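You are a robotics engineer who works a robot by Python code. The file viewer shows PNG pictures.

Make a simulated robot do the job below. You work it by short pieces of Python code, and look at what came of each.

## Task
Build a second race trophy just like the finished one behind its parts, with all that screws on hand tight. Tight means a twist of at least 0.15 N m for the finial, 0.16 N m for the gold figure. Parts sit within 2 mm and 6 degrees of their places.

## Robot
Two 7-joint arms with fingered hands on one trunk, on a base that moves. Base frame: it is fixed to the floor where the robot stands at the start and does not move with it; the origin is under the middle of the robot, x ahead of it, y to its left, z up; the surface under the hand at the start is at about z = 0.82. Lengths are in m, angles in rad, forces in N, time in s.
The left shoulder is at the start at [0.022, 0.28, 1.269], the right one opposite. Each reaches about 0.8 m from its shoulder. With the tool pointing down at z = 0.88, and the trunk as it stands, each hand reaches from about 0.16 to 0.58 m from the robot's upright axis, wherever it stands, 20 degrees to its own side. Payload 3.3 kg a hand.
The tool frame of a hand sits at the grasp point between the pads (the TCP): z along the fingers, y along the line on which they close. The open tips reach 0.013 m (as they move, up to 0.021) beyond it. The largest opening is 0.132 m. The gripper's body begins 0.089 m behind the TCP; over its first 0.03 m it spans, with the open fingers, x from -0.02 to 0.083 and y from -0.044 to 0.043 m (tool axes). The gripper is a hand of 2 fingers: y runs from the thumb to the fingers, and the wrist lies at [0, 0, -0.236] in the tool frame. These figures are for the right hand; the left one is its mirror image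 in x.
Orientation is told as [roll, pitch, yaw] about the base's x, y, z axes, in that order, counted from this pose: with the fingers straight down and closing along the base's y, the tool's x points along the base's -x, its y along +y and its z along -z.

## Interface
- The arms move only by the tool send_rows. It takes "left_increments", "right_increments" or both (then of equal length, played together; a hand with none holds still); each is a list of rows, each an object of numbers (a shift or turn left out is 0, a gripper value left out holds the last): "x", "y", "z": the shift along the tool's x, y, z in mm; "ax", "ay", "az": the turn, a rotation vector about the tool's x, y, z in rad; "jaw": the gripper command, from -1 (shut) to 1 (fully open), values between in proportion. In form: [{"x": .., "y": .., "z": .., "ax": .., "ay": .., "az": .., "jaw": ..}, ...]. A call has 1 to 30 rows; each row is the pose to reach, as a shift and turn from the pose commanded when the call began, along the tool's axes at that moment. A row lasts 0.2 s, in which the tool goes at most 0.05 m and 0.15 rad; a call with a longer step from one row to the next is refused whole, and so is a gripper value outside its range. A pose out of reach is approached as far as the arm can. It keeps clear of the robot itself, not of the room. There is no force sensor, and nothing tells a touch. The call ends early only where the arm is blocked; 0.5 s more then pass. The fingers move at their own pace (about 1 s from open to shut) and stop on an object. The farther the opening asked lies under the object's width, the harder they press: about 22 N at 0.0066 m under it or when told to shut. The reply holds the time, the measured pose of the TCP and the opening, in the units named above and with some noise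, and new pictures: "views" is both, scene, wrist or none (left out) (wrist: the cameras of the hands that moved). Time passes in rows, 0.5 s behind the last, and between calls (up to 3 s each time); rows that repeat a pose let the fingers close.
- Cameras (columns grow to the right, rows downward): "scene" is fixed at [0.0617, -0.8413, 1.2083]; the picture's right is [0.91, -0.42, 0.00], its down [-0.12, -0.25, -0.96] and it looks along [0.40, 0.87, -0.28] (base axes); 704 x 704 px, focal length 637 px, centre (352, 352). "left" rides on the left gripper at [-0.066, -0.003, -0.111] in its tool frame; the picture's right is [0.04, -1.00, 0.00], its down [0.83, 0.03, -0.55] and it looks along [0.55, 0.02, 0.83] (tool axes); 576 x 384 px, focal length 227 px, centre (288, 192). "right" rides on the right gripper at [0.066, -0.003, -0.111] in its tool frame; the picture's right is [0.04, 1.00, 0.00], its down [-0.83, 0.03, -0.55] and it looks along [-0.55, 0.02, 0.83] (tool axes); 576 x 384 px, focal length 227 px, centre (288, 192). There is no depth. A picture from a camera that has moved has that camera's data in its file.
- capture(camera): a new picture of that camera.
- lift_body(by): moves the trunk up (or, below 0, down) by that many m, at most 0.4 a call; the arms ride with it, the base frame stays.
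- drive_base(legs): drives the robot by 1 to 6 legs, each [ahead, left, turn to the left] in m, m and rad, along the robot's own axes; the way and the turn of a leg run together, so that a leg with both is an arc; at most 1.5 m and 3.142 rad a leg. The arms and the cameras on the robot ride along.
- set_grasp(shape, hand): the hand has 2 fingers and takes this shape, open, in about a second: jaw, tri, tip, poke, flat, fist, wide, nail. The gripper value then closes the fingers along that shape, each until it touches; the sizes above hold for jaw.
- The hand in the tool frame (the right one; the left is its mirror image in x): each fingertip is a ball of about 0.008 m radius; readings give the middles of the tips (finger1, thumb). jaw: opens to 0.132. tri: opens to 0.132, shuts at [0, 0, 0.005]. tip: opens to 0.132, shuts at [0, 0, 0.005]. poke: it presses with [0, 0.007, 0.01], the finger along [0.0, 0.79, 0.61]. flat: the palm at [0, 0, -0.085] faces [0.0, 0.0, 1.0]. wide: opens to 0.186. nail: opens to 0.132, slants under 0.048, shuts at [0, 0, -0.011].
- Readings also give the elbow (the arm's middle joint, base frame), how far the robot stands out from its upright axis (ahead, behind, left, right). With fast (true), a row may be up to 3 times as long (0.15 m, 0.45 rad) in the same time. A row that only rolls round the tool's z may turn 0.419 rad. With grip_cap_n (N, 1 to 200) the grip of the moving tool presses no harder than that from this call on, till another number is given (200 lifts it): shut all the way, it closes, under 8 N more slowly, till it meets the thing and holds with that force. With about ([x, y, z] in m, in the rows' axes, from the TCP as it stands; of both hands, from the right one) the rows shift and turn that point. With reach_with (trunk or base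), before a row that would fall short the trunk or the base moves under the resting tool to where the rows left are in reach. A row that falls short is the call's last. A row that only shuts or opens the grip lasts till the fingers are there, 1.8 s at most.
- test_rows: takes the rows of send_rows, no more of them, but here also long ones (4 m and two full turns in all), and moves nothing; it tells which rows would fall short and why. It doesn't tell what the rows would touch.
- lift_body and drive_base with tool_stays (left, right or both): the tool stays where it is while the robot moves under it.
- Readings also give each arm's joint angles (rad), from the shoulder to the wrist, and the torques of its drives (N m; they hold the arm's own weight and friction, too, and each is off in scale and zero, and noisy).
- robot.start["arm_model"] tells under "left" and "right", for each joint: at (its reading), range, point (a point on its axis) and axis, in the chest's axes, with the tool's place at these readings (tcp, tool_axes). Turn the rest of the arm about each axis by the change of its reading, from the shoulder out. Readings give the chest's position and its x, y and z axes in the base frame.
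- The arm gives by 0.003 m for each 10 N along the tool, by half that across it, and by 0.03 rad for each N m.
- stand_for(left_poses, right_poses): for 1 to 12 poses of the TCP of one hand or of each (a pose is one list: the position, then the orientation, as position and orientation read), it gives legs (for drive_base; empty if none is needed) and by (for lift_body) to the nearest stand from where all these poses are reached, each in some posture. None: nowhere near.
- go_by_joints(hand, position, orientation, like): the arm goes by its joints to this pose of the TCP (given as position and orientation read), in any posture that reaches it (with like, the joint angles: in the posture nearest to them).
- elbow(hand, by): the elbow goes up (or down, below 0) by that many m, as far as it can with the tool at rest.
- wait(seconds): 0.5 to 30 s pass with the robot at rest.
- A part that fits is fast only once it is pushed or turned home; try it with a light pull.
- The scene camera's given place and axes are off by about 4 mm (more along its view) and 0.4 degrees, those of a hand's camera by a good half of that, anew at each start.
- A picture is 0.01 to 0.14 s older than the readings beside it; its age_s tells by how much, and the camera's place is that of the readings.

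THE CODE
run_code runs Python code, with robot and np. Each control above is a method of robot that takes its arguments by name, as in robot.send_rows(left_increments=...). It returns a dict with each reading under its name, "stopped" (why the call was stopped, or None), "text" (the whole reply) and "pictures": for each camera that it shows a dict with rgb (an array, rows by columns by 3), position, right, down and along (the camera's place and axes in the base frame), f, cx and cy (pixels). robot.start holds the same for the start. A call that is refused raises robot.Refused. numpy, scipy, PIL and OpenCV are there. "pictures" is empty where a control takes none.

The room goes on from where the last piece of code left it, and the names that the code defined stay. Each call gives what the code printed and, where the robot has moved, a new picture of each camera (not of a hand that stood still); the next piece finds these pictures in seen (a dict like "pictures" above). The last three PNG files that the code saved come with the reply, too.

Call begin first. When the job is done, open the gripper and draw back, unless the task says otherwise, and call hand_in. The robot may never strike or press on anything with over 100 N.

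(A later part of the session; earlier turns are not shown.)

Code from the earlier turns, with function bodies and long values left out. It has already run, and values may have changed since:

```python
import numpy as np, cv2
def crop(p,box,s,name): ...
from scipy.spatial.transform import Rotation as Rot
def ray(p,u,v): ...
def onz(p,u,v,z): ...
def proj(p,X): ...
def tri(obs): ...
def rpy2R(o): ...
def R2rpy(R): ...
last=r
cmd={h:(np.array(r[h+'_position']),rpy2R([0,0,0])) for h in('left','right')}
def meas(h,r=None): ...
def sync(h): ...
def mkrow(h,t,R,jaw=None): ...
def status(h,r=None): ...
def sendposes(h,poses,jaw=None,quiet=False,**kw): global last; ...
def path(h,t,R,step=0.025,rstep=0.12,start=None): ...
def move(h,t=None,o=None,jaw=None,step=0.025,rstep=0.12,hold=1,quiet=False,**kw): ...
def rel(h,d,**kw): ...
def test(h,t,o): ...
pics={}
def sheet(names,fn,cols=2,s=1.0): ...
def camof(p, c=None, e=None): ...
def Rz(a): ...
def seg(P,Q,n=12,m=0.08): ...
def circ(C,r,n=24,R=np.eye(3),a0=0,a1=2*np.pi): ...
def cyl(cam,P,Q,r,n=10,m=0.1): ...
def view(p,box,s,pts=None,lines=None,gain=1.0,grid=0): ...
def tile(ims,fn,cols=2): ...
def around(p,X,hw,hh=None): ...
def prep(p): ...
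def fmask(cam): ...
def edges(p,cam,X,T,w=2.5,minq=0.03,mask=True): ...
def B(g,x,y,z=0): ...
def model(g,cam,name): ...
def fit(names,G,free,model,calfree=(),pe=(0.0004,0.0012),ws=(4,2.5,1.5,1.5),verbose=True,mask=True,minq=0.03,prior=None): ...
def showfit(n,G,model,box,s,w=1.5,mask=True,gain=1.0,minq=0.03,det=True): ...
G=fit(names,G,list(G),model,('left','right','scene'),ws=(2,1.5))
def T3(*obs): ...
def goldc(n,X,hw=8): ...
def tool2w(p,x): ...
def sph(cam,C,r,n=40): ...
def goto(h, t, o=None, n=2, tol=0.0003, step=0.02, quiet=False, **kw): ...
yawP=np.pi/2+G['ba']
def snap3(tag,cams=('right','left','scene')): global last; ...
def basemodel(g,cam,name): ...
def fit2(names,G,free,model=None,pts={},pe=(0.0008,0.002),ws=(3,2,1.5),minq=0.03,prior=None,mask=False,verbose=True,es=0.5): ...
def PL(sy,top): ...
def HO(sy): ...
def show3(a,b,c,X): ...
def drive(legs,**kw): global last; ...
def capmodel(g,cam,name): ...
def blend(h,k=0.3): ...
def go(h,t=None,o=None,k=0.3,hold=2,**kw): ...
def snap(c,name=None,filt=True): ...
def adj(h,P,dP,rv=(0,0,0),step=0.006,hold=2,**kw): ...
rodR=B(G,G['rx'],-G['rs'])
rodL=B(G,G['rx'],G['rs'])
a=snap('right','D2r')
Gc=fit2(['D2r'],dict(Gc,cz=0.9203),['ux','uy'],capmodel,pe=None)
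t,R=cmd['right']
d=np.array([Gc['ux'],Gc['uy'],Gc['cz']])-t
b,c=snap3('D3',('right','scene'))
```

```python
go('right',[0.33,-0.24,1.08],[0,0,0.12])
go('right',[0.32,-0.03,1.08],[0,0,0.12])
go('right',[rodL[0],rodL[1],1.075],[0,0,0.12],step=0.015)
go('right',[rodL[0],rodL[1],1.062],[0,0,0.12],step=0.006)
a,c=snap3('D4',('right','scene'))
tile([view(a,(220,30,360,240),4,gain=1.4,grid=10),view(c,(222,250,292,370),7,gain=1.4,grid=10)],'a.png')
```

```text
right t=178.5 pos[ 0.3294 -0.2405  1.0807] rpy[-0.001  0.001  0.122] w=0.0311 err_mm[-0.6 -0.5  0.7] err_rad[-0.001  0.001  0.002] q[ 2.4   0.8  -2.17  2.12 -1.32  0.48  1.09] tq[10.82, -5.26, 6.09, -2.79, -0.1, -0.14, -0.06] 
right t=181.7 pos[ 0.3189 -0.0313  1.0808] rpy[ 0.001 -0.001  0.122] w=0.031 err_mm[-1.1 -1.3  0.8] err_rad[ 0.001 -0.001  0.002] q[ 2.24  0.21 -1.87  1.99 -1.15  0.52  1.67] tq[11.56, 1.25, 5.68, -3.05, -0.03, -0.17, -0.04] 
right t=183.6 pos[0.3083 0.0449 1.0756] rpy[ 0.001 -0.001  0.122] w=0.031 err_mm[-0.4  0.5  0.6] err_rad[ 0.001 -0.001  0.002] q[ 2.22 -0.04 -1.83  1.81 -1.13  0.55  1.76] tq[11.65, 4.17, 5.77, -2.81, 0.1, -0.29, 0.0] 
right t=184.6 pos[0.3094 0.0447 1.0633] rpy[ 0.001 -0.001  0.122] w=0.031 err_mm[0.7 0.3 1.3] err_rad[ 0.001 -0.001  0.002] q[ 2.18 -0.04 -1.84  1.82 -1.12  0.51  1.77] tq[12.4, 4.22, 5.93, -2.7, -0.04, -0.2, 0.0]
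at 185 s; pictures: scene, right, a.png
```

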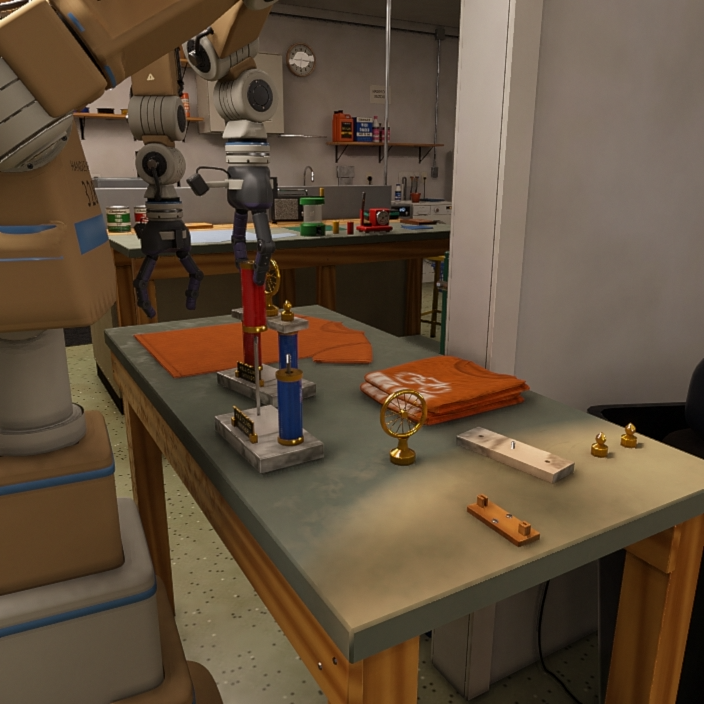

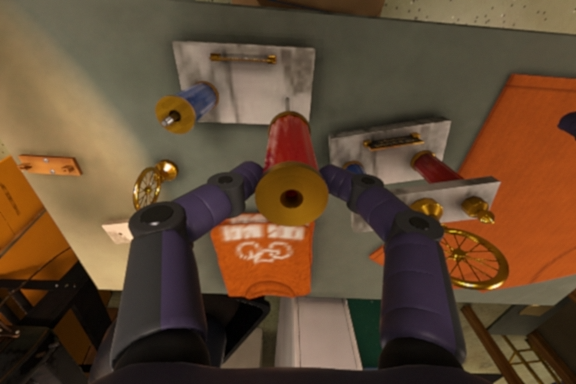

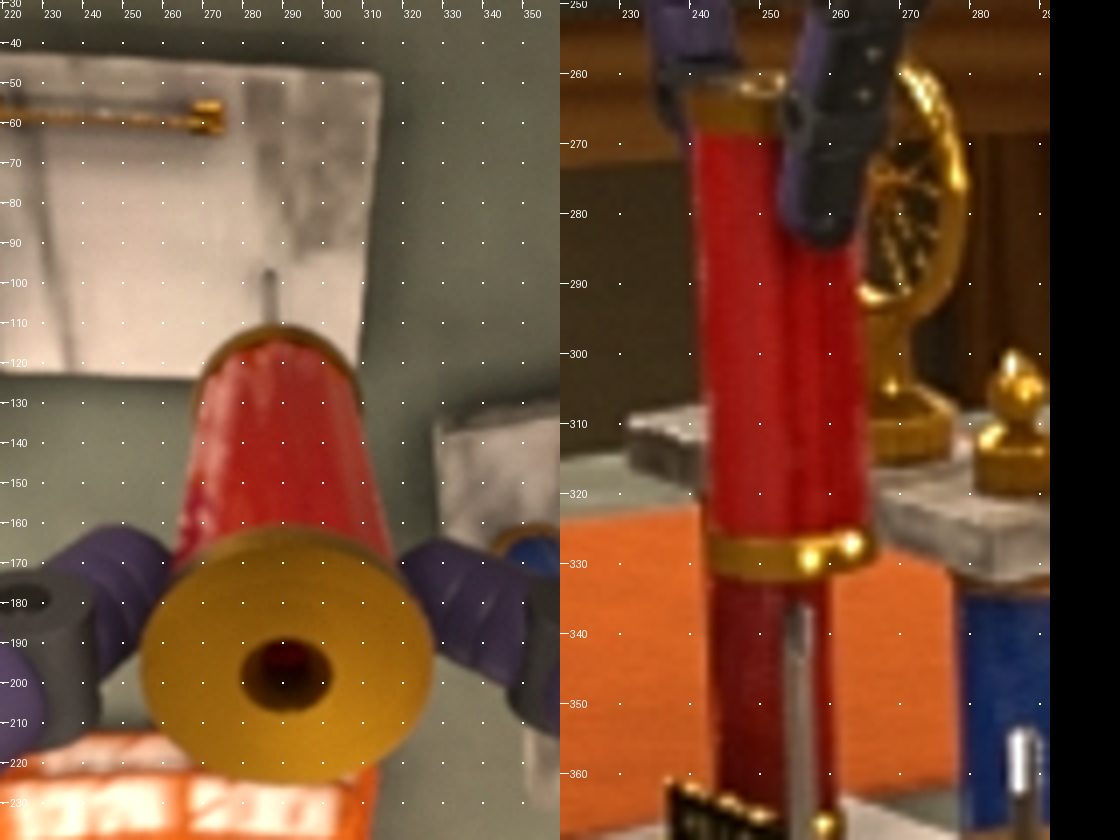

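```python
def colmodel(g,cam,name):
    C=np.array([g['kx'],g['ky'],g['kz']]);R=Rot.from_rotvec([g['ka'],g['kb'],0]).as_matrix();ax=R[:,2];top=C+ax*0.1
    Xb,Tb,kb=basemodel(g,cam,name)
    if pics[name]['cam']=='scene':
        parts=[cyl(cam,C+ax*0.008,C+ax*0.07,0.0163,16),cyl(cam,C+ax*0.001,C+ax*0.005,0.018,4)]
        X,T=circ(C,0.018,30,R);k=(X-C)@(cam['position']-C)>0.008;parts.append((X[k],T[k])) if False else None
        X=np.vstack([p[0] for p in parts]);T=np.vstack([p[1] for p in parts]);keep=np.ones(len(X),bool)
        X2,T2=circ(C,0.018,30,R);k2=(X2-C)@(cam['position']-C)>0.006
        return np.vstack([X,X2]),np.vstack([T,T2]),np.r_[keep,k2]
    X,T=circ(top,0.018,36,R);v=cam['position']-X;k=np.sum((X-top)*v,1)/0.018/np.linalg.norm(v,axis=1)<0.1
    X2,T2=circ(C,0.018,48,R);v=cam['position']-X2;k2=np.sum((X2-C)*v,1)/0.018/np.linalg.norm(v,axis=1)>0.06
    uv=proj(cam,Xb);kb=kb&~((abs(uv[:,0]-289)<30)&(uv[:,1]>108))
    return np.vstack([X,X2,Xb]),np.vstack([T,T2,Tb]),np.r_[k,k2,kb]
for tag,rod in(('C4',rodR),('D4',rodL)):
    Gk=fit2([tag+'r',tag+'s'],dict(G,kx=rod[0],ky=rod[1],kz=0.977,ka=0,kb=0),['kx','ky','kz','ka','kb'],colmodel,pe=(0.0007,0.003))
    print('off mm',(np.array([Gk['kx'],Gk['ky']])-rod[:2])*1000)
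tile([showfit('D4r',Gk,colmodel,(160,30,360,240),4,mask=False,gain=1.2),showfit('D4s',Gk,colmodel,(222,250,292,370),7,mask=False)],'a.png')
```

```text
{'kx': (0.3222, 0.0002), 'ky': (-0.0666, 0.0003), 'kz': (0.9788, 0.0004), 'ka': (-0.0059, 0.0034), 'kb': (0.0064, 0.0046)}
C4r 125 med 0.08 e [ 0.4 -0.5 -1.  -2.8 -1.8 -1.2] pts []
C4s 45 med 0.13 e [0. 0. 0. 0. 0. 0.] pts []
off mm [ 0.3792 -1.4367]
{'kx': (0.3084, 0.0002), 'ky': (0.0456, 0.0003), 'kz': (0.9805, 0.0005), 'ka': (-0.0005, 0.0031), 'kb': (-0.0118, 0.0039)}
D4r 99 med 0.15 e [-0.1  0.3 -0.6  1.7 -0.5  1.2] pts []
D4s 45 med 0.5 e [0. 0. 0. 0. 0. 0.] pts []
off mm [-0.3262  1.2144]
at 185 s; pictures: a.png
```

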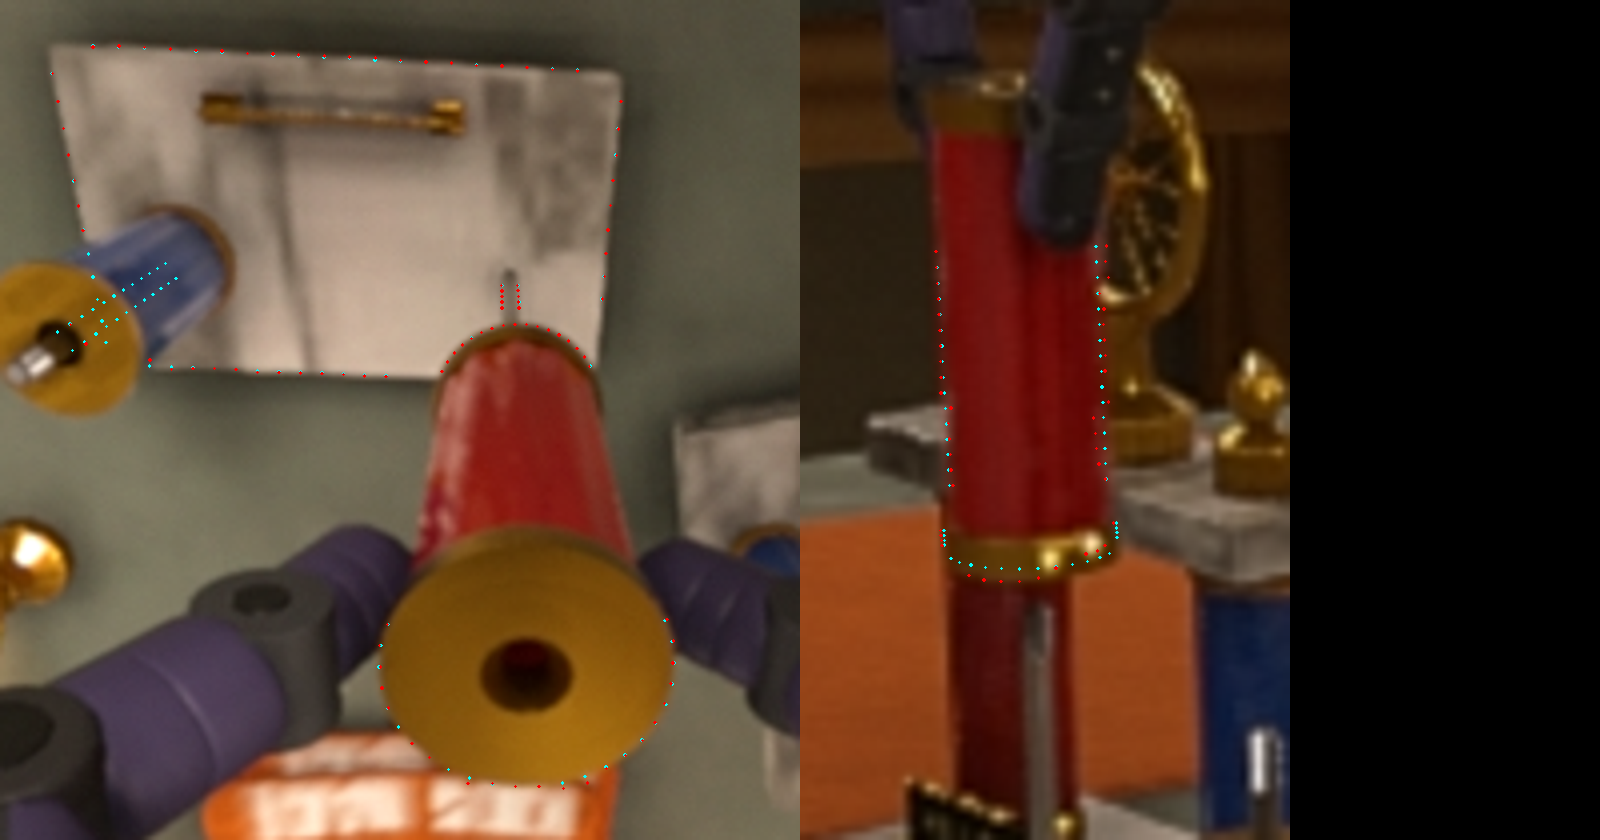

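```python
rel('right',[0.0009,-0.0012,-0.005],step=0.003,hold=2)
c0=snap('scene')
rel('right',[0,0,-0.022],step=0.002,hold=1)
a,c=snap3('D5',('right','scene'))
tile([view(c0,(222,250,292,370),6,gain=1.4,grid=10),view(a,(220,30,360,240),3.4,gain=1.4,grid=10),view(c,(222,270,292,390),6,gain=1.4,grid=10)],'a.png',3)
```

```text
right t=186.0 pos[0.3089 0.0442 1.0577] rpy[ 0.001 -0.001  0.122] w=0.031 err_mm[-0.9  0.9  0.3] err_rad[ 0.001 -0.001  0.001] q[ 2.17 -0.04 -1.85  1.83 -1.12  0.49  1.77] tq[11.96, 3.89, 5.74, -2.85, -0.02, -0.18, -0.02] 
right t=188.7 pos[0.3085 0.0446 1.0353] rpy[ 0.001 -0.001  0.122] w=0.031 err_mm[-1.3  1.3 -0.1] err_rad[ 0.001 -0.001  0.001] q[ 2.12 -0.05 -1.88  1.83 -1.11  0.43  1.78] tq[12.08, 2.77, 5.88, -2.44, 0.08, -0.26, -0.02]
at 189 s; pictures: scene, right, a.png
```

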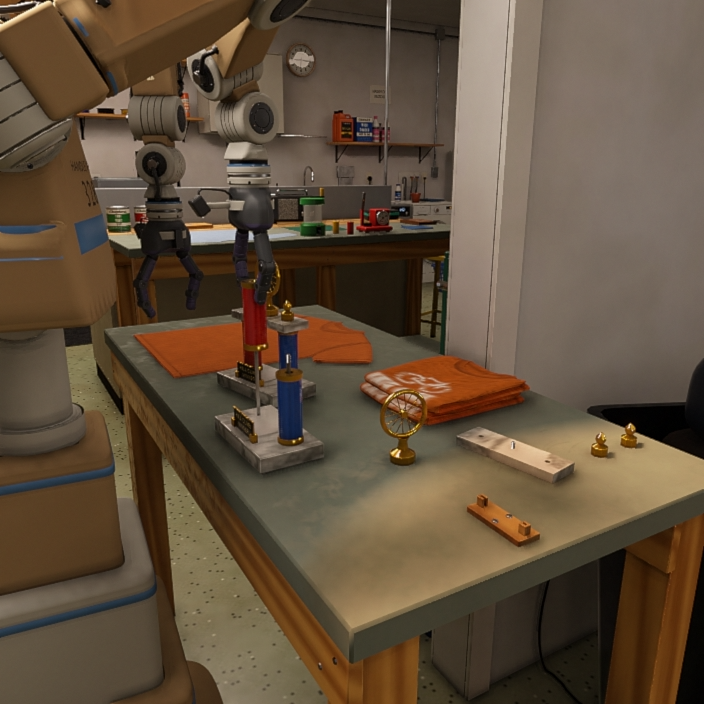

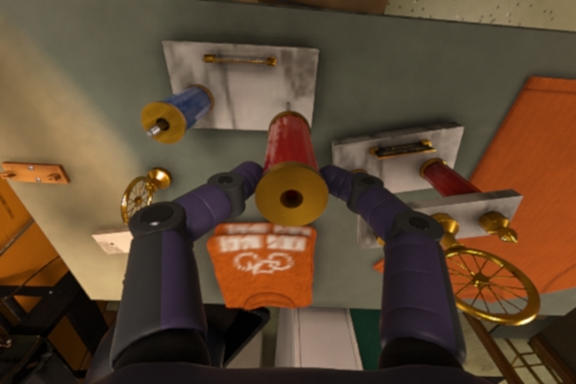

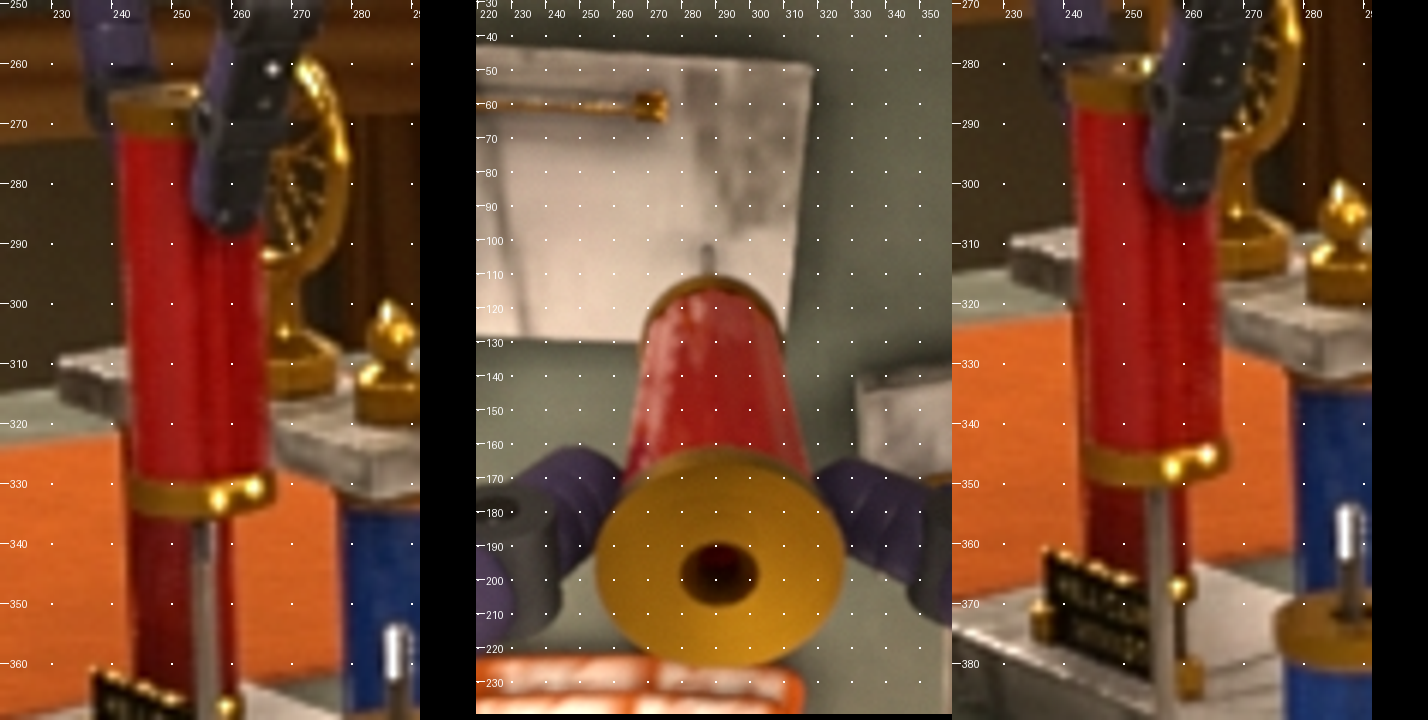

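```python
rel('right',[0,0,-0.035],step=0.005,hold=1)
rel('right',[0,0,-0.03],step=0.005,hold=1)
rel('right',[0,0,-0.015],step=0.003,hold=1)
rel('right',[0,0,-0.015],step=0.003,hold=1)
b,c=snap3('D6',('right','scene'))
tile([view(b,(220,90,360,240),4,gain=1.4,grid=10),view(c,(222,320,292,440),5,gain=1.4,grid=10)],'a.png',2)
```

```text
right t=190.9 pos[0.3099 0.0443 1.0015] rpy[ 0.001 -0.001  0.122] w=0.031 err_mm[0.1 1.  1.1] err_rad[ 0.001 -0.001  0.001] q[ 2.05 -0.08 -1.94  1.83 -1.05  0.35  1.79] tq[12.68, 2.82, 5.97, -2.53, 0.08, -0.39, -0.01] 
right t=192.7 pos[0.3098 0.0441 0.9701] rpy[ 0.001 -0.001  0.122] w=0.031 err_mm[-0.   0.8 -0.3] err_rad[ 0.001 -0.001  0.001] q[ 1.98 -0.1  -1.99  1.82 -1.03  0.27  1.79] tq[12.45, 2.08, 5.86, -2.26, 0.09, -0.38, 0.01] 
right t=194.5 pos[0.309  0.0453 0.9544] rpy[ 0.001 -0.001  0.122] w=0.0312 err_mm[-0.8  2.  -1. ] err_rad[ 0.001 -0.001  0.001] q[ 1.94 -0.11 -2.01  1.81 -1.02  0.24  1.78] tq[12.54, 2.81, 5.66, -2.5, 0.12, -0.37, -0.08] 
right t=195.9 pos[0.3077 0.0443 0.9409] rpy[ 0.001 -0.001  0.122] w=0.0312 err_mm[-2.1  1.   0.5] err_rad[ 0.001 -0.001  0.001] q[ 1.91 -0.12 -2.03  1.79 -1.02  0.21  1.77] tq[12.74, 1.4, 6.02, -2.05, 0.08, -0.27, -0.02]
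at 196 s; pictures: scene, right, a.png
```

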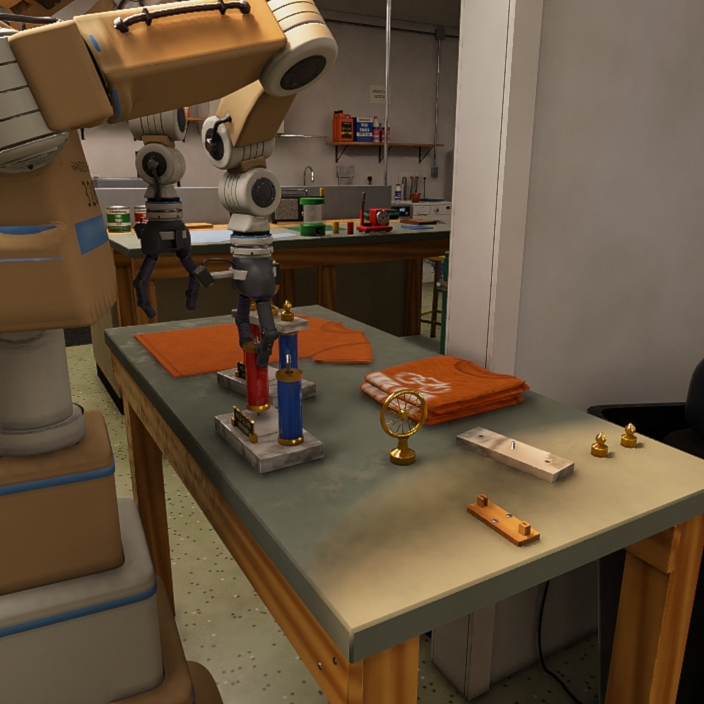

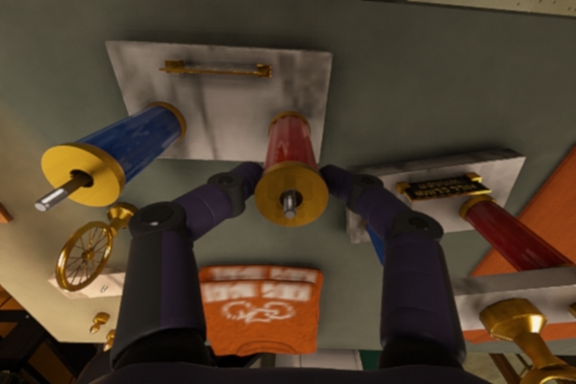

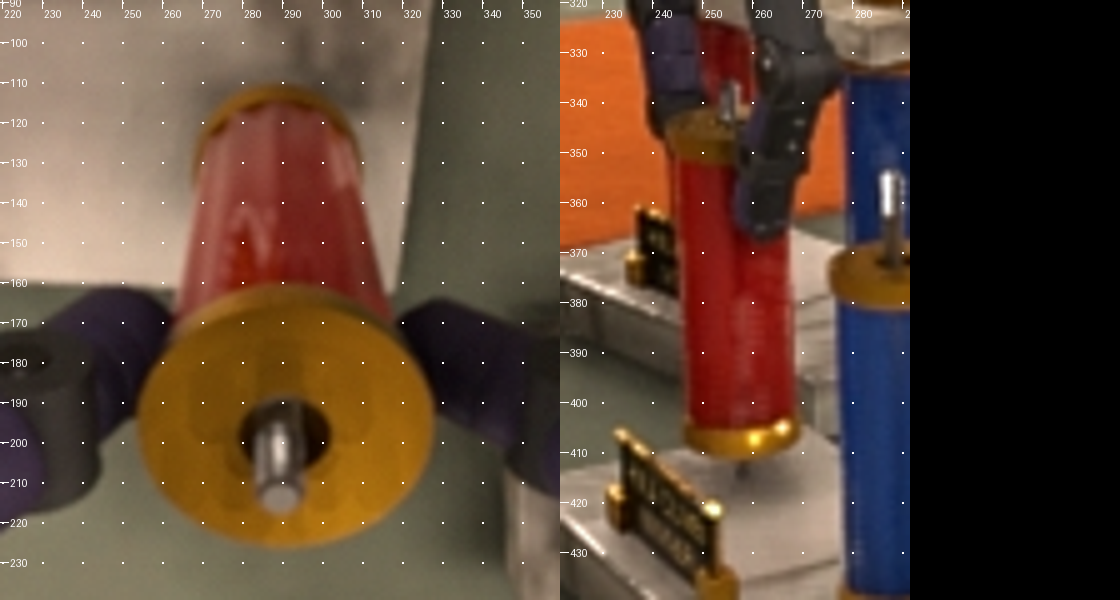

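```python
rel('right',[0,-0.0003,-0.010],step=0.003,hold=1)
rel('right',[0,0,-0.003],step=0.001,hold=1)
move('right',jaw=-0.2,hold=3)
rel('right',[0,0,0.075],step=0.012)
b,c=snap3('D7',('right','scene'))
go('right',[0.34,-0.1,1.04],[0,0,0.12])
tile([view(pics['L1'],(40,20,300,220),3,gain=1.3,grid=20),view(pics['L7'],(0,0,260,200),3,gain=1.3,grid=20),view(pics['R4'],(316,0,576,200),3,gain=1.3,grid=20),view(pics['L0'],(200,130,460,330),3,gain=1.3,grid=20)],'a.png')
view(pics['S0'],(0,150,460,704),2,gain=1.4,grid=40).save('b.png')
```

```text
right t=197.6 pos[0.3091 0.0444 0.9302] rpy[ 0.001 -0.001  0.122] w=0.0312 err_mm[-0.7  1.4 -0.2] err_rad[ 0.001 -0.001  0.001] q[ 1.88 -0.13 -2.05  1.78 -1.01  0.18  1.77] tq[12.39, 0.97, 5.75, -2.05, 0.12, -0.3, -0.01] 
right t=198.6 pos[0.3094 0.044  0.9278] rpy[ 0.001 -0.001  0.122] w=0.0312 err_mm[-0.4  1.   0.4] err_rad[ 0.001 -0.001  0.001] q[ 1.87 -0.13 -2.05  1.78 -1.    0.18  1.76] tq[12.64, 1.37, 5.69, -2.02, 0.04, -0.27, -0.02] 
right t=200.4 pos[0.3103 0.0444 0.9265] rpy[ 0.001 -0.001  0.122] w=0.053 err_mm[ 0.5  1.4 -0.9] err_rad[ 0.001 -0.001  0.001] q[ 1.87 -0.13 -2.06  1.78 -1.    0.18  1.76] tq[12.81, 1.51, 5.85, -1.91, 0.0, -0.18, -0.03] 
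right t=202.3 pos[0.3096 0.0438 1.0018] rpy[ 0.003 -0.002  0.123] w=0.053 err_mm[-0.2  0.8 -0.6] err_rad[ 0.003 -0.001  0.002] q[ 2.05 -0.07 -1.94  1.83 -1.06  0.35  1.79] tq[12.51, 2.11, 5.79, -2.62, -0.06, -0.11, -0.05] 
right t=204.9 pos[ 0.3396 -0.1004  1.0394] rpy[0.005 0.    0.123] w=0.053 err_mm[-0.4 -0.4 -0.6] err_rad[0.005 0.001 0.003] q[ 2.18  0.39 -2.04  2.06 -1.11  0.39  1.51] tq[12.35, -1.31, 5.83, -2.69, -0.14, -0.19, 0.02]
at 205 s; pictures: scene, right, a.png, b.png
```

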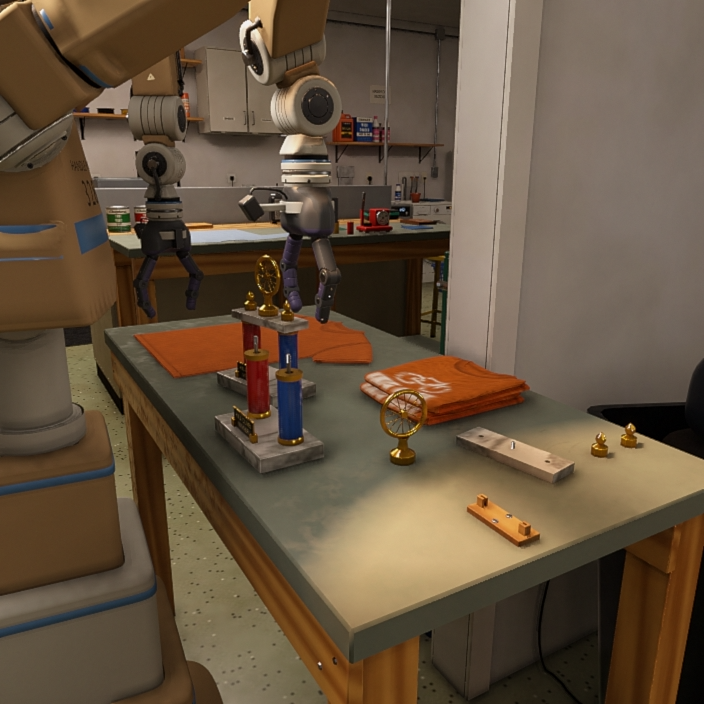

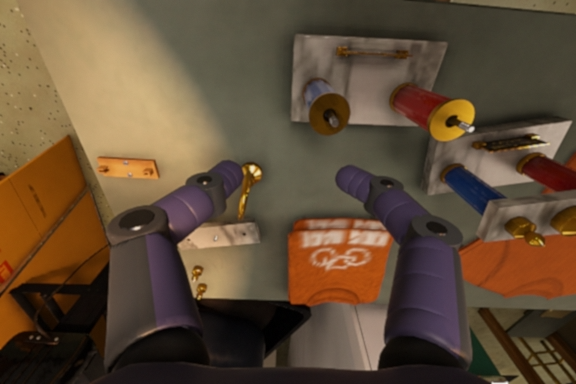

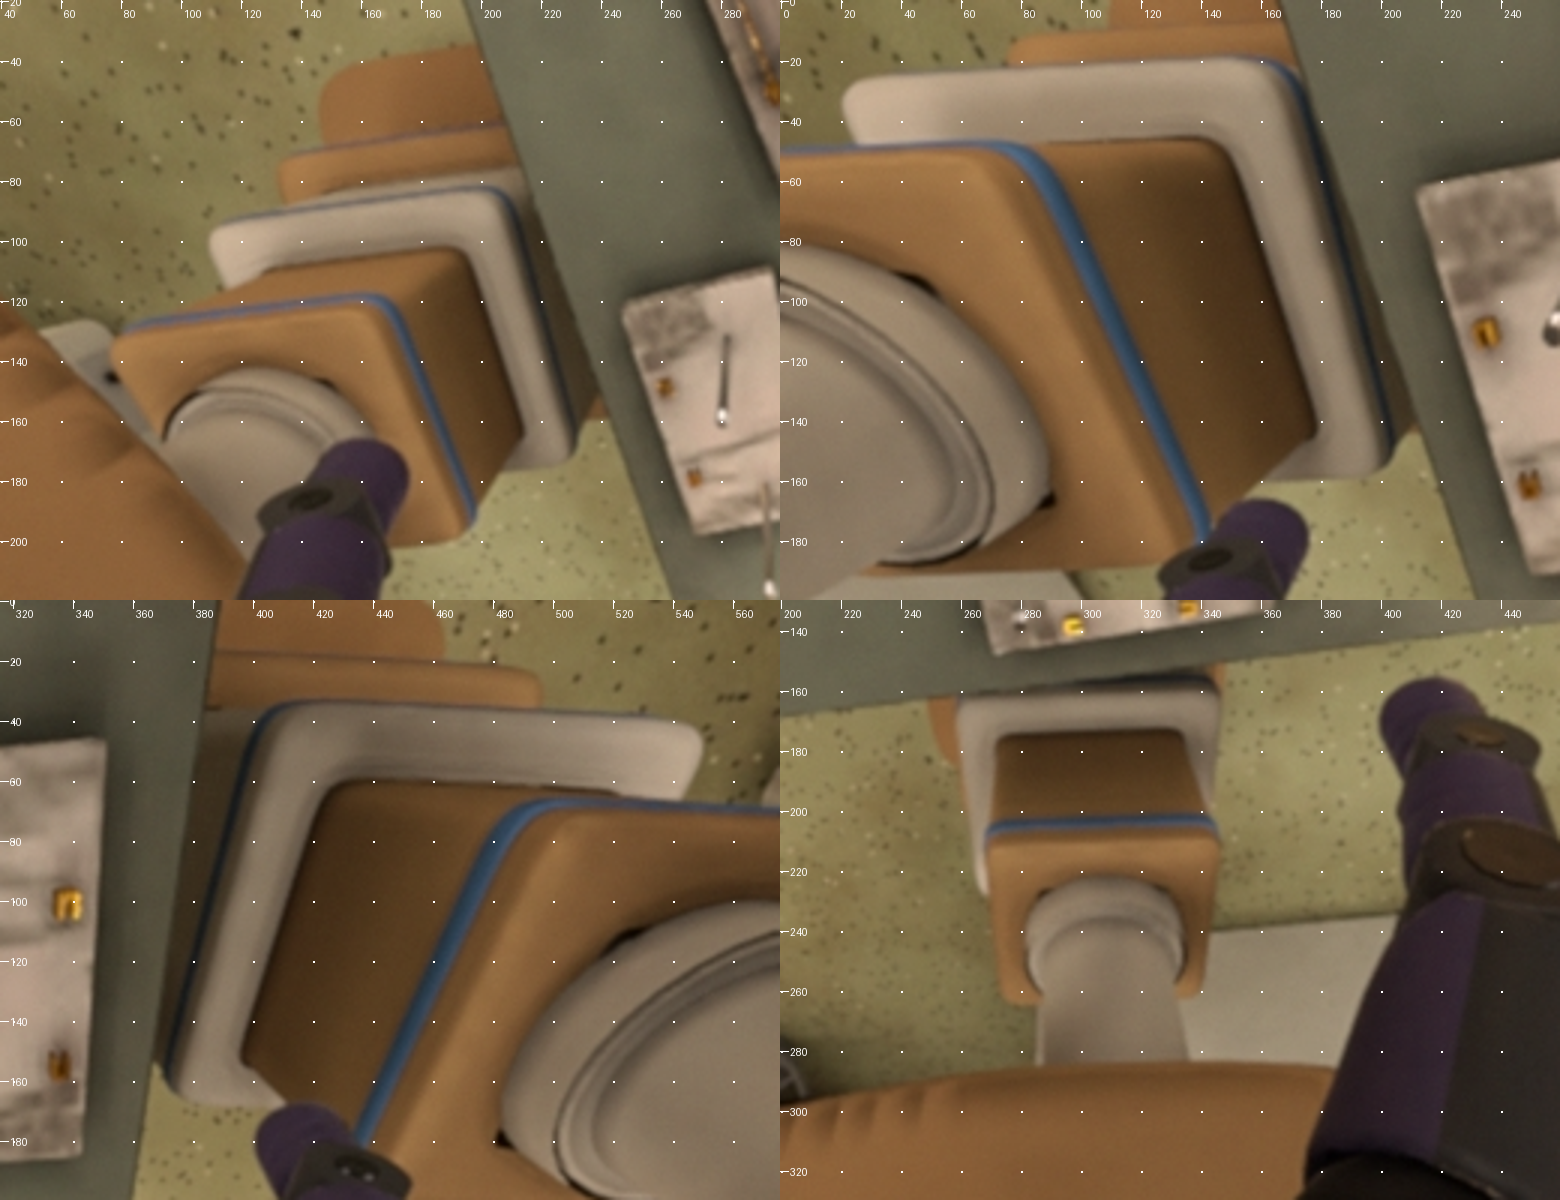

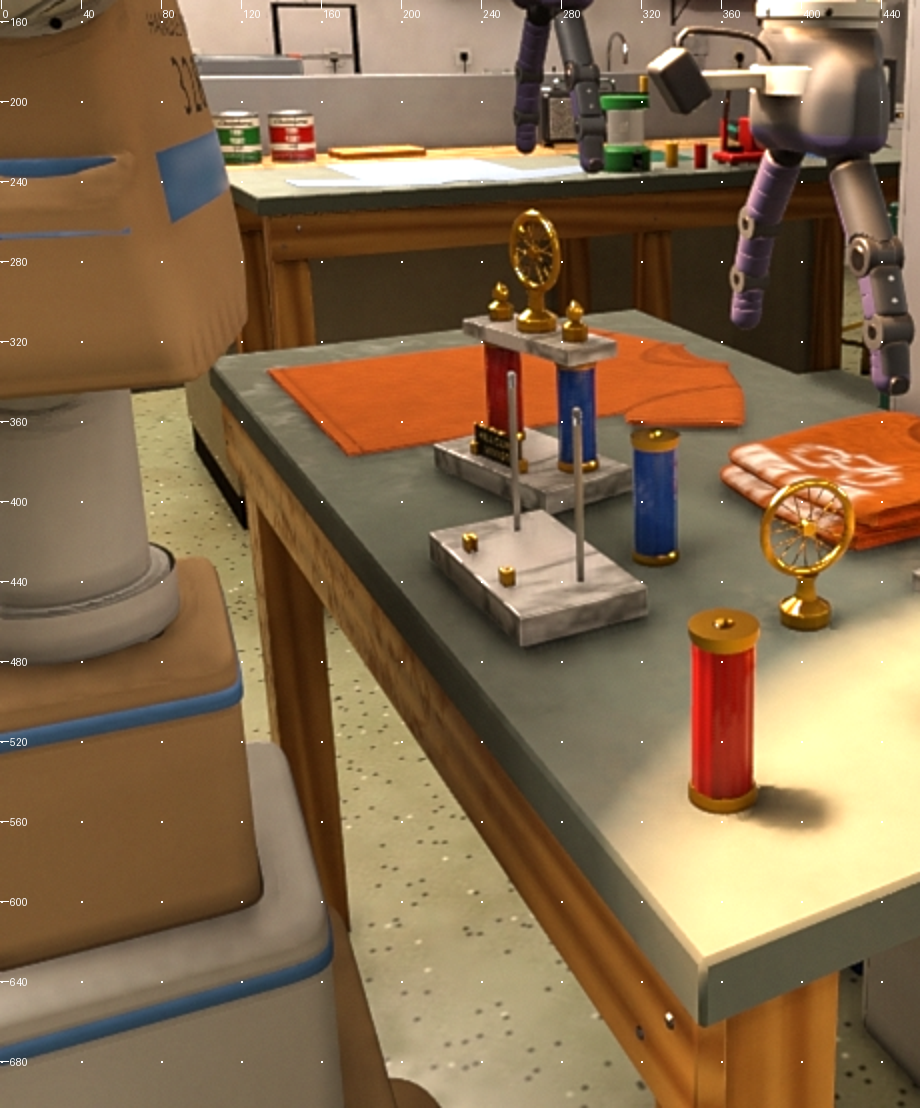

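```python
print('brown top FL corner');T3(('L1',168,119),('L7',84,50),('R4',490,69),('L0',268.5,207))
print('brown top FR corner');T3(('L1',198,194),('L0',345,205),('S0',120,492))
print('grey top FL');T3(('L1',208,84),('L7',169,22),('R4',405,35),('L0',259,163))
print('grey top FR');T3(('L1',231,171),('L7',203,151),('L0',346,158),('S0',165,622))
for u,v in((105,334),(352,632),(317,305),(704,480),(600,417)): print('table',onz(camof(pics['S0']),u,v,0.82))
print('leg', onz(camof(pics['S0']),362,660,0.79))
for n,u,v in(('L1',146,58),('L1',160,40),('L1',200,35),('L0',249,165)): print('floor plate',onz(camof(pics[n]),u,v,0.05),onz(camof(pics[n]),u,v,0.15))
for n,u,v in(('L1',133,75),('L1',210,63)): print('lower brown',onz(camof(pics[n]),u,v,0.3),onz(camof(pics[n]),u,v,0.45))
# chest silhouette in scene at assumed y
cs=camof(pics['S0'])
for u,v in((122,305),(95,342),(100,200)):
    o,d=ray(cs,u,v); print('chest',[np.round(o+d*(y-o[1])/d[1],3) for y in(-0.15,0,0.15)])
for u,v in((600,451),(629,441.5)): print('finial',onz(cs,u,v,0.826))
for u,v in((456.3,436),(477.3,426.5),(575,462.5),(553,473.3)): print('plate',onz(cs,u,v,0.835))
print('fig',onz(cs,402.5,457,0.825))
```

```text
brown top FL corner
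[0.0217 0.0417 0.7228] [[-2.9, 10.8], [16.5, 32.6], [-40.0, 74.2], [19.9, -2.5]]
brown top FR corner
[ 0.0932 -0.089   0.8251] [[-0.5, 1.1], [-0.9, -0.8], [-0.1, 0.2]]
grey top FL
[0.2668 0.0528 0.9843] [[40.1, 78.9], [17.5, 84.3], [-50.8, 214.2], [14.4, 10.6]]
grey top FR
[ 0.1278 -0.1224  0.6486] [[0.1, -0.4], [-0.0, 3.0], [-2.0, -0.6], [-0.7, 0.4]]
table [0.1365 0.7465 0.82  ]
table [ 0.2539 -0.4217  0.82  ]
table [0.7265 0.8563 0.82  ]
table [ 0.7906 -0.3532  0.82  ]
table [ 0.8307 -0.1337  0.82  ]
leg [ 0.2623 -0.4251  0.79  ]
floor plate [-0.3179  0.1992  0.05  ] [-0.2641  0.1979  0.15  ]
floor plate [-0.2248  0.2581  0.05  ] [-0.1786  0.2519  0.15  ]
floor plate [-0.0421  0.2555  0.05  ] [-0.011   0.2496  0.15  ]
floor plate [-0.1798  0.2776  0.05  ] [-0.1306  0.2568  0.15  ]
lower brown [-0.2577  0.1483  0.3   ] [-0.1655  0.1536  0.45  ]
lower brown [0.0447 0.1535 0.3   ] [0.0899 0.1581 0.45  ]
chest [array([ 0.112, -0.15 ,  1.07 ]), array([0.123, 0.   , 1.039]), array([0.135, 0.15 , 1.009])]
chest [array([ 0.082, -0.15 ,  1.033]), array([0.087, 0.   , 0.994]), array([0.092, 0.15 , 0.956])]
chest [array([ 0.101, -0.15 ,  1.177]), array([0.11, 0.  , 1.17]), array([0.119, 0.15 , 1.162])]
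finial [ 0.7223 -0.2407  0.826 ]
finial [ 0.7859 -0.2335  0.826 ]
plate [ 0.5533 -0.1316  0.835 ]
plate [ 0.602  -0.1146  0.835 ]
plate [ 0.6493 -0.2682  0.835 ]
plate [ 0.6011 -0.2806  0.835 ]
fig [ 0.4583 -0.1428  0.825 ]
at 205 s; pictures: none, as the robot has not moved
```

```python
def drive_to(x,y,th,order='turn_first',**kw):
    x0,y0,t0=last['robot x, y, heading']
    d=np.array([x-x0,y-y0,0])
    if order=='turn_first':
        l=Rz(-th)@d; legs=[[0,0,th-t0],[l[0],l[1],0]]
    else:
        l=Rz(-t0)@d; legs=[[l[0],l[1],0],[0,0,th-t0]]
    legs=[[float(a) for a in g] for g in legs if np.linalg.norm(g)>0.004]
    return drive(legs,**kw)
go('right',[0.36,-0.18,1.04],[0,0,0.12])
drive_to(0.045,0.0,0.35)
yawT=np.pi/2+0.30
for t,o in (([0.601,-0.198,0.835],[0,0,yawT]),([0.315,-0.01,0.99],[0,0,yawP]),([0.315,-0.01,0.95],[0,0,yawP])):
    print(t,o,test('right',t,o))
```

```text
right t=207.0 pos[ 0.3601 -0.1803  1.0391] rpy[0.005 0.    0.123] w=0.053 err_mm[ 0.1 -0.3 -0.9] err_rad[0.005 0.001 0.003] q[ 2.23  0.58 -2.18  2.02 -1.14  0.39  1.23] tq[12.6, -3.68, 5.92, -2.43, -0.08, -0.15, 0.01] 
None [0.0485, 0.0044, 0.349] [0.404, 0.307, 0.34, 0.494] [0.0527, 0.0041, 1.2641]
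left t=209.6 pos[0.1942 0.2566 0.9773] rpy[ 0.004 -0.007  2.395] w=0.0655 err_mm[-0.5 -2.8  0.7] err_rad[0.006 0.008 0.001] q[ 2.43  0.   -2.55  2.52 -0.38  0.    0.94] tq[8.87, 0.87, 1.79, -0.46, 0.02, -0.06, 0.13] 
right t=209.6 pos[ 0.4774 -0.1209  1.0384] rpy[0.001 0.002 0.473] w=0.053 err_mm[ 0.1 -0.2 -0.6] err_rad[0.003 0.002 0.002] q[ 2.23  0.58 -2.18  2.01 -1.15  0.39  1.23] tq[12.47, -2.72, 6.13, -2.38, 0.05, -0.25, 0.01] 
[0.601, -0.198, 0.835] [0, 0, 1.8707963267948966] every row is in reach
right fingertips at the last pose, as now bent (base frame): [[0.567, -0.207, 0.829], [0.633, -0.186, 0.829]]
[0.315, -0.01, 0.99] [0, 0, np.float64(1.6897173215493717)] every row is in reach
right fingertips at the last pose, as now bent (base frame): [[0.28, -0.013, 0.984], [0.348, -0.005, 0.984]]
[0.315, -0.01, 0.95] [0, 0, np.float64(1.6897173215493717)] every row is in reach
right fingertips at the last pose, as now bent (base frame): [[0.28, -0.013, 0.944], [0.348, -0.005, 0.944]]
at 210 s; pictures: scene, right, left
```

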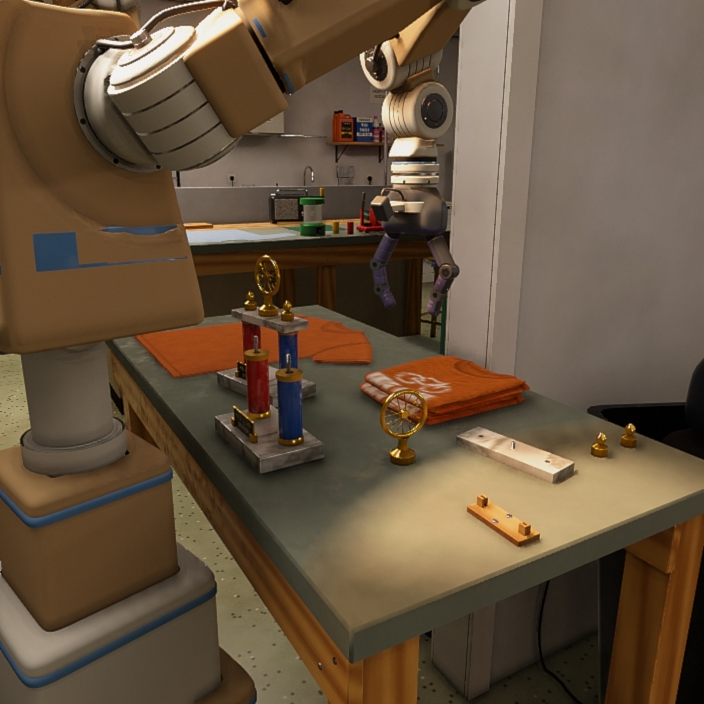

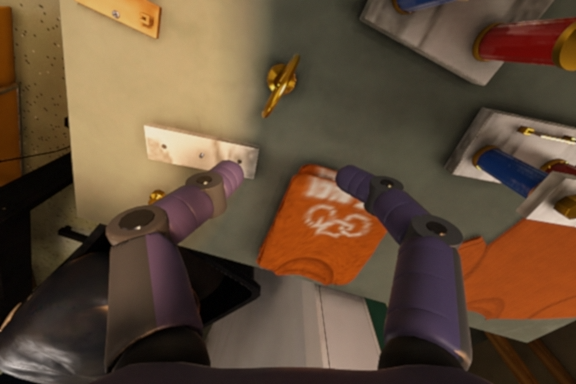

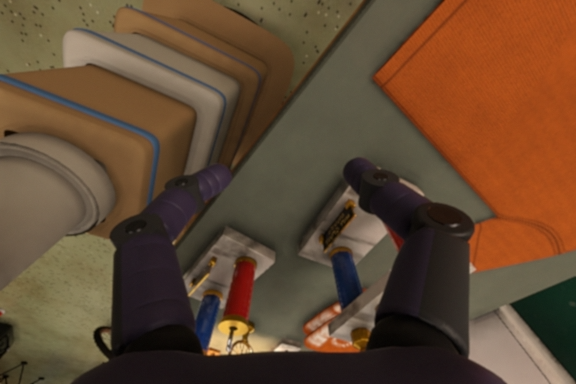

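```python
go('right',[0.585,-0.2,0.99],[0,0,0.3],jaw=0.6)
go('right',[0.60,-0.2,0.90],[0,0,0.3],step=0.015);snap('right','T1')
go('right',[0.60,-0.2,0.88],[0,0,1.1]);snap('right','T2')
go('right',[0.601,-0.198,0.88],[0,0,yawT]);snap('right','T3');snap('scene','T3s')
G.update(tx=0.601,ty=-0.198,tz=0.835,ta=0.30,tL=0.16,tW=0.05,tr1=0,tr2=0,hr=0.004,hs=0.055,tt=0.015)
def TP(g,x,y,z=0): return np.array([g['tx'],g['ty'],g['tz']])+Rz(g['ta'])@Rot.from_rotvec([g['tr1'],g['tr2'],0]).apply([x,y,z])
def platemodel(g,cam,name,holes=True):
    out=[];a,b=g['tW']/2,g['tL']/2
    cs=[TP(g,-a,-b),TP(g,-a,b),TP(g,a,b),TP(g,a,-b)]
    for i in range(4): out.append(seg(cs[i],cs[(i+1)%4],24 if i%2==0 else 10,0.05 if i%2==0 else 0.1))
    if holes and pics[name]['cam']!='scene':
        for s in(-1,1): out.append(circ(TP(g,0,s*g['hs']),g['hr'],12))
    X=np.vstack([o[0] for o in out]);T=np.vstack([o[1] for o in out])
    return X,T,np.ones(len(X),bool)
Gt=fit2(['T1','T2','T3','S0'],G,['tx','ty','tz','ta','tL','tW'],lambda g,c,n:platemodel(g,c,n,False),pe=None,ws=(6,4,3,2),mask=True)
Gt=fit2(['T1','T2','T3','S0'],Gt,['tx','ty','tz','ta','tL','tW','hr','hs'],platemodel,pe=(0.0005,0.002),ws=(2,1.5),mask=True)
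tile([showfit(n,Gt,platemodel,around(pics[n],TP(Gt,0,0),110,110),3,gain=0.9) for n in('T1','T2','T3')]+[showfit('S0',Gt,platemodel,(445,390,585,530),4.7)],'a.png')
```

```text
right t=211.4 pos[ 0.5816 -0.1977  0.99  ] rpy[-0.001  0.     0.304] w=0.1049 err_mm[-3.4  2.3  0. ] err_rad[-0.001 -0.     0.004] q[ 2.02  0.7  -2.25  1.52 -1.2   0.35  0.82] tq[14.37, -4.13, 6.09, -2.2, 0.1, -0.3, 0.01] 
right t=213.5 pos[ 0.5998 -0.1986  0.8986] rpy[-0.001 -0.002  0.304] w=0.1049 err_mm[-0.2  1.4 -1.4] err_rad[-0.    -0.002  0.004] q[ 1.74  0.66 -2.17  1.32 -1.11  0.24  0.72] tq[15.3, -1.51, 5.61, -1.98, 0.05, -0.27, -0.02] 
right t=215.3 pos[ 0.6006 -0.1984  0.8798] rpy[0.001 0.003 1.097] w=0.1049 err_mm[ 0.6  1.6 -0.2] err_rad[-0.002  0.002 -0.003] q[ 1.7   0.63 -2.22  1.28 -1.04  0.25 -0.06] tq[14.72, -2.34, 5.6, -2.31, 0.0, -0.29, 0.01] 
right t=218.0 pos[ 0.6006 -0.197   0.8798] rpy[ 0.005 -0.006  1.866] w=0.1049 err_mm[-0.4  1.  -0.2] err_rad[ 0.004  0.007 -0.005] q[ 1.68  0.64 -2.18  1.27 -1.06  0.24 -0.85] tq[15.14, -1.87, 5.54, -2.11, 0.0, -0.24, -0.03] 
{'tx': (0.6039, 0.0001), 'ty': (-0.1963, 0.0001), 'tz': (0.8339, 0.0001), 'ta': (0.29, 0.001), 'tL': (0.1609, 0.0002), 'tW': (0.0525, 0.0001)}
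T1 68 med 0.35 e [0. 0. 0. 0. 0. 0.] pts []
T2 68 med 0.19 e [0. 0. 0. 0. 0. 0.] pts []
T3 68 med 0.1 e [0. 0. 0. 0. 0. 0.] pts []
S0 68 med 0.15 e [0. 0. 0. 0. 0. 0.] pts []
{'tx': (0.6037, 0.0003), 'ty': (-0.1958, 0.0004), 'tz': (0.8338, 0.0002), 'ta': (0.29, 0.0014), 'tL': (0.1609, 0.0004), 'tW': (0.0525, 0.0001), 'hr': (0.0034, 0.0001), 'hs': (0.0552, 0.0002)}
T1 92 med 0.07 e [-0.  -0.5  0.1 -2.2 -0.6  1.2] pts []
T2 90 med 0.16 e [-0.1  0.3  0.   1.2  0.4 -0.9] pts []
T3 92 med 0.08 e [-0.1  0.4 -0.2  0.7  0.3 -0.3] pts []
S0 68 med 0.16 e [0. 0. 0. 0. 0. 0.] pts []
at 218 s; pictures: scene, right, a.png
```

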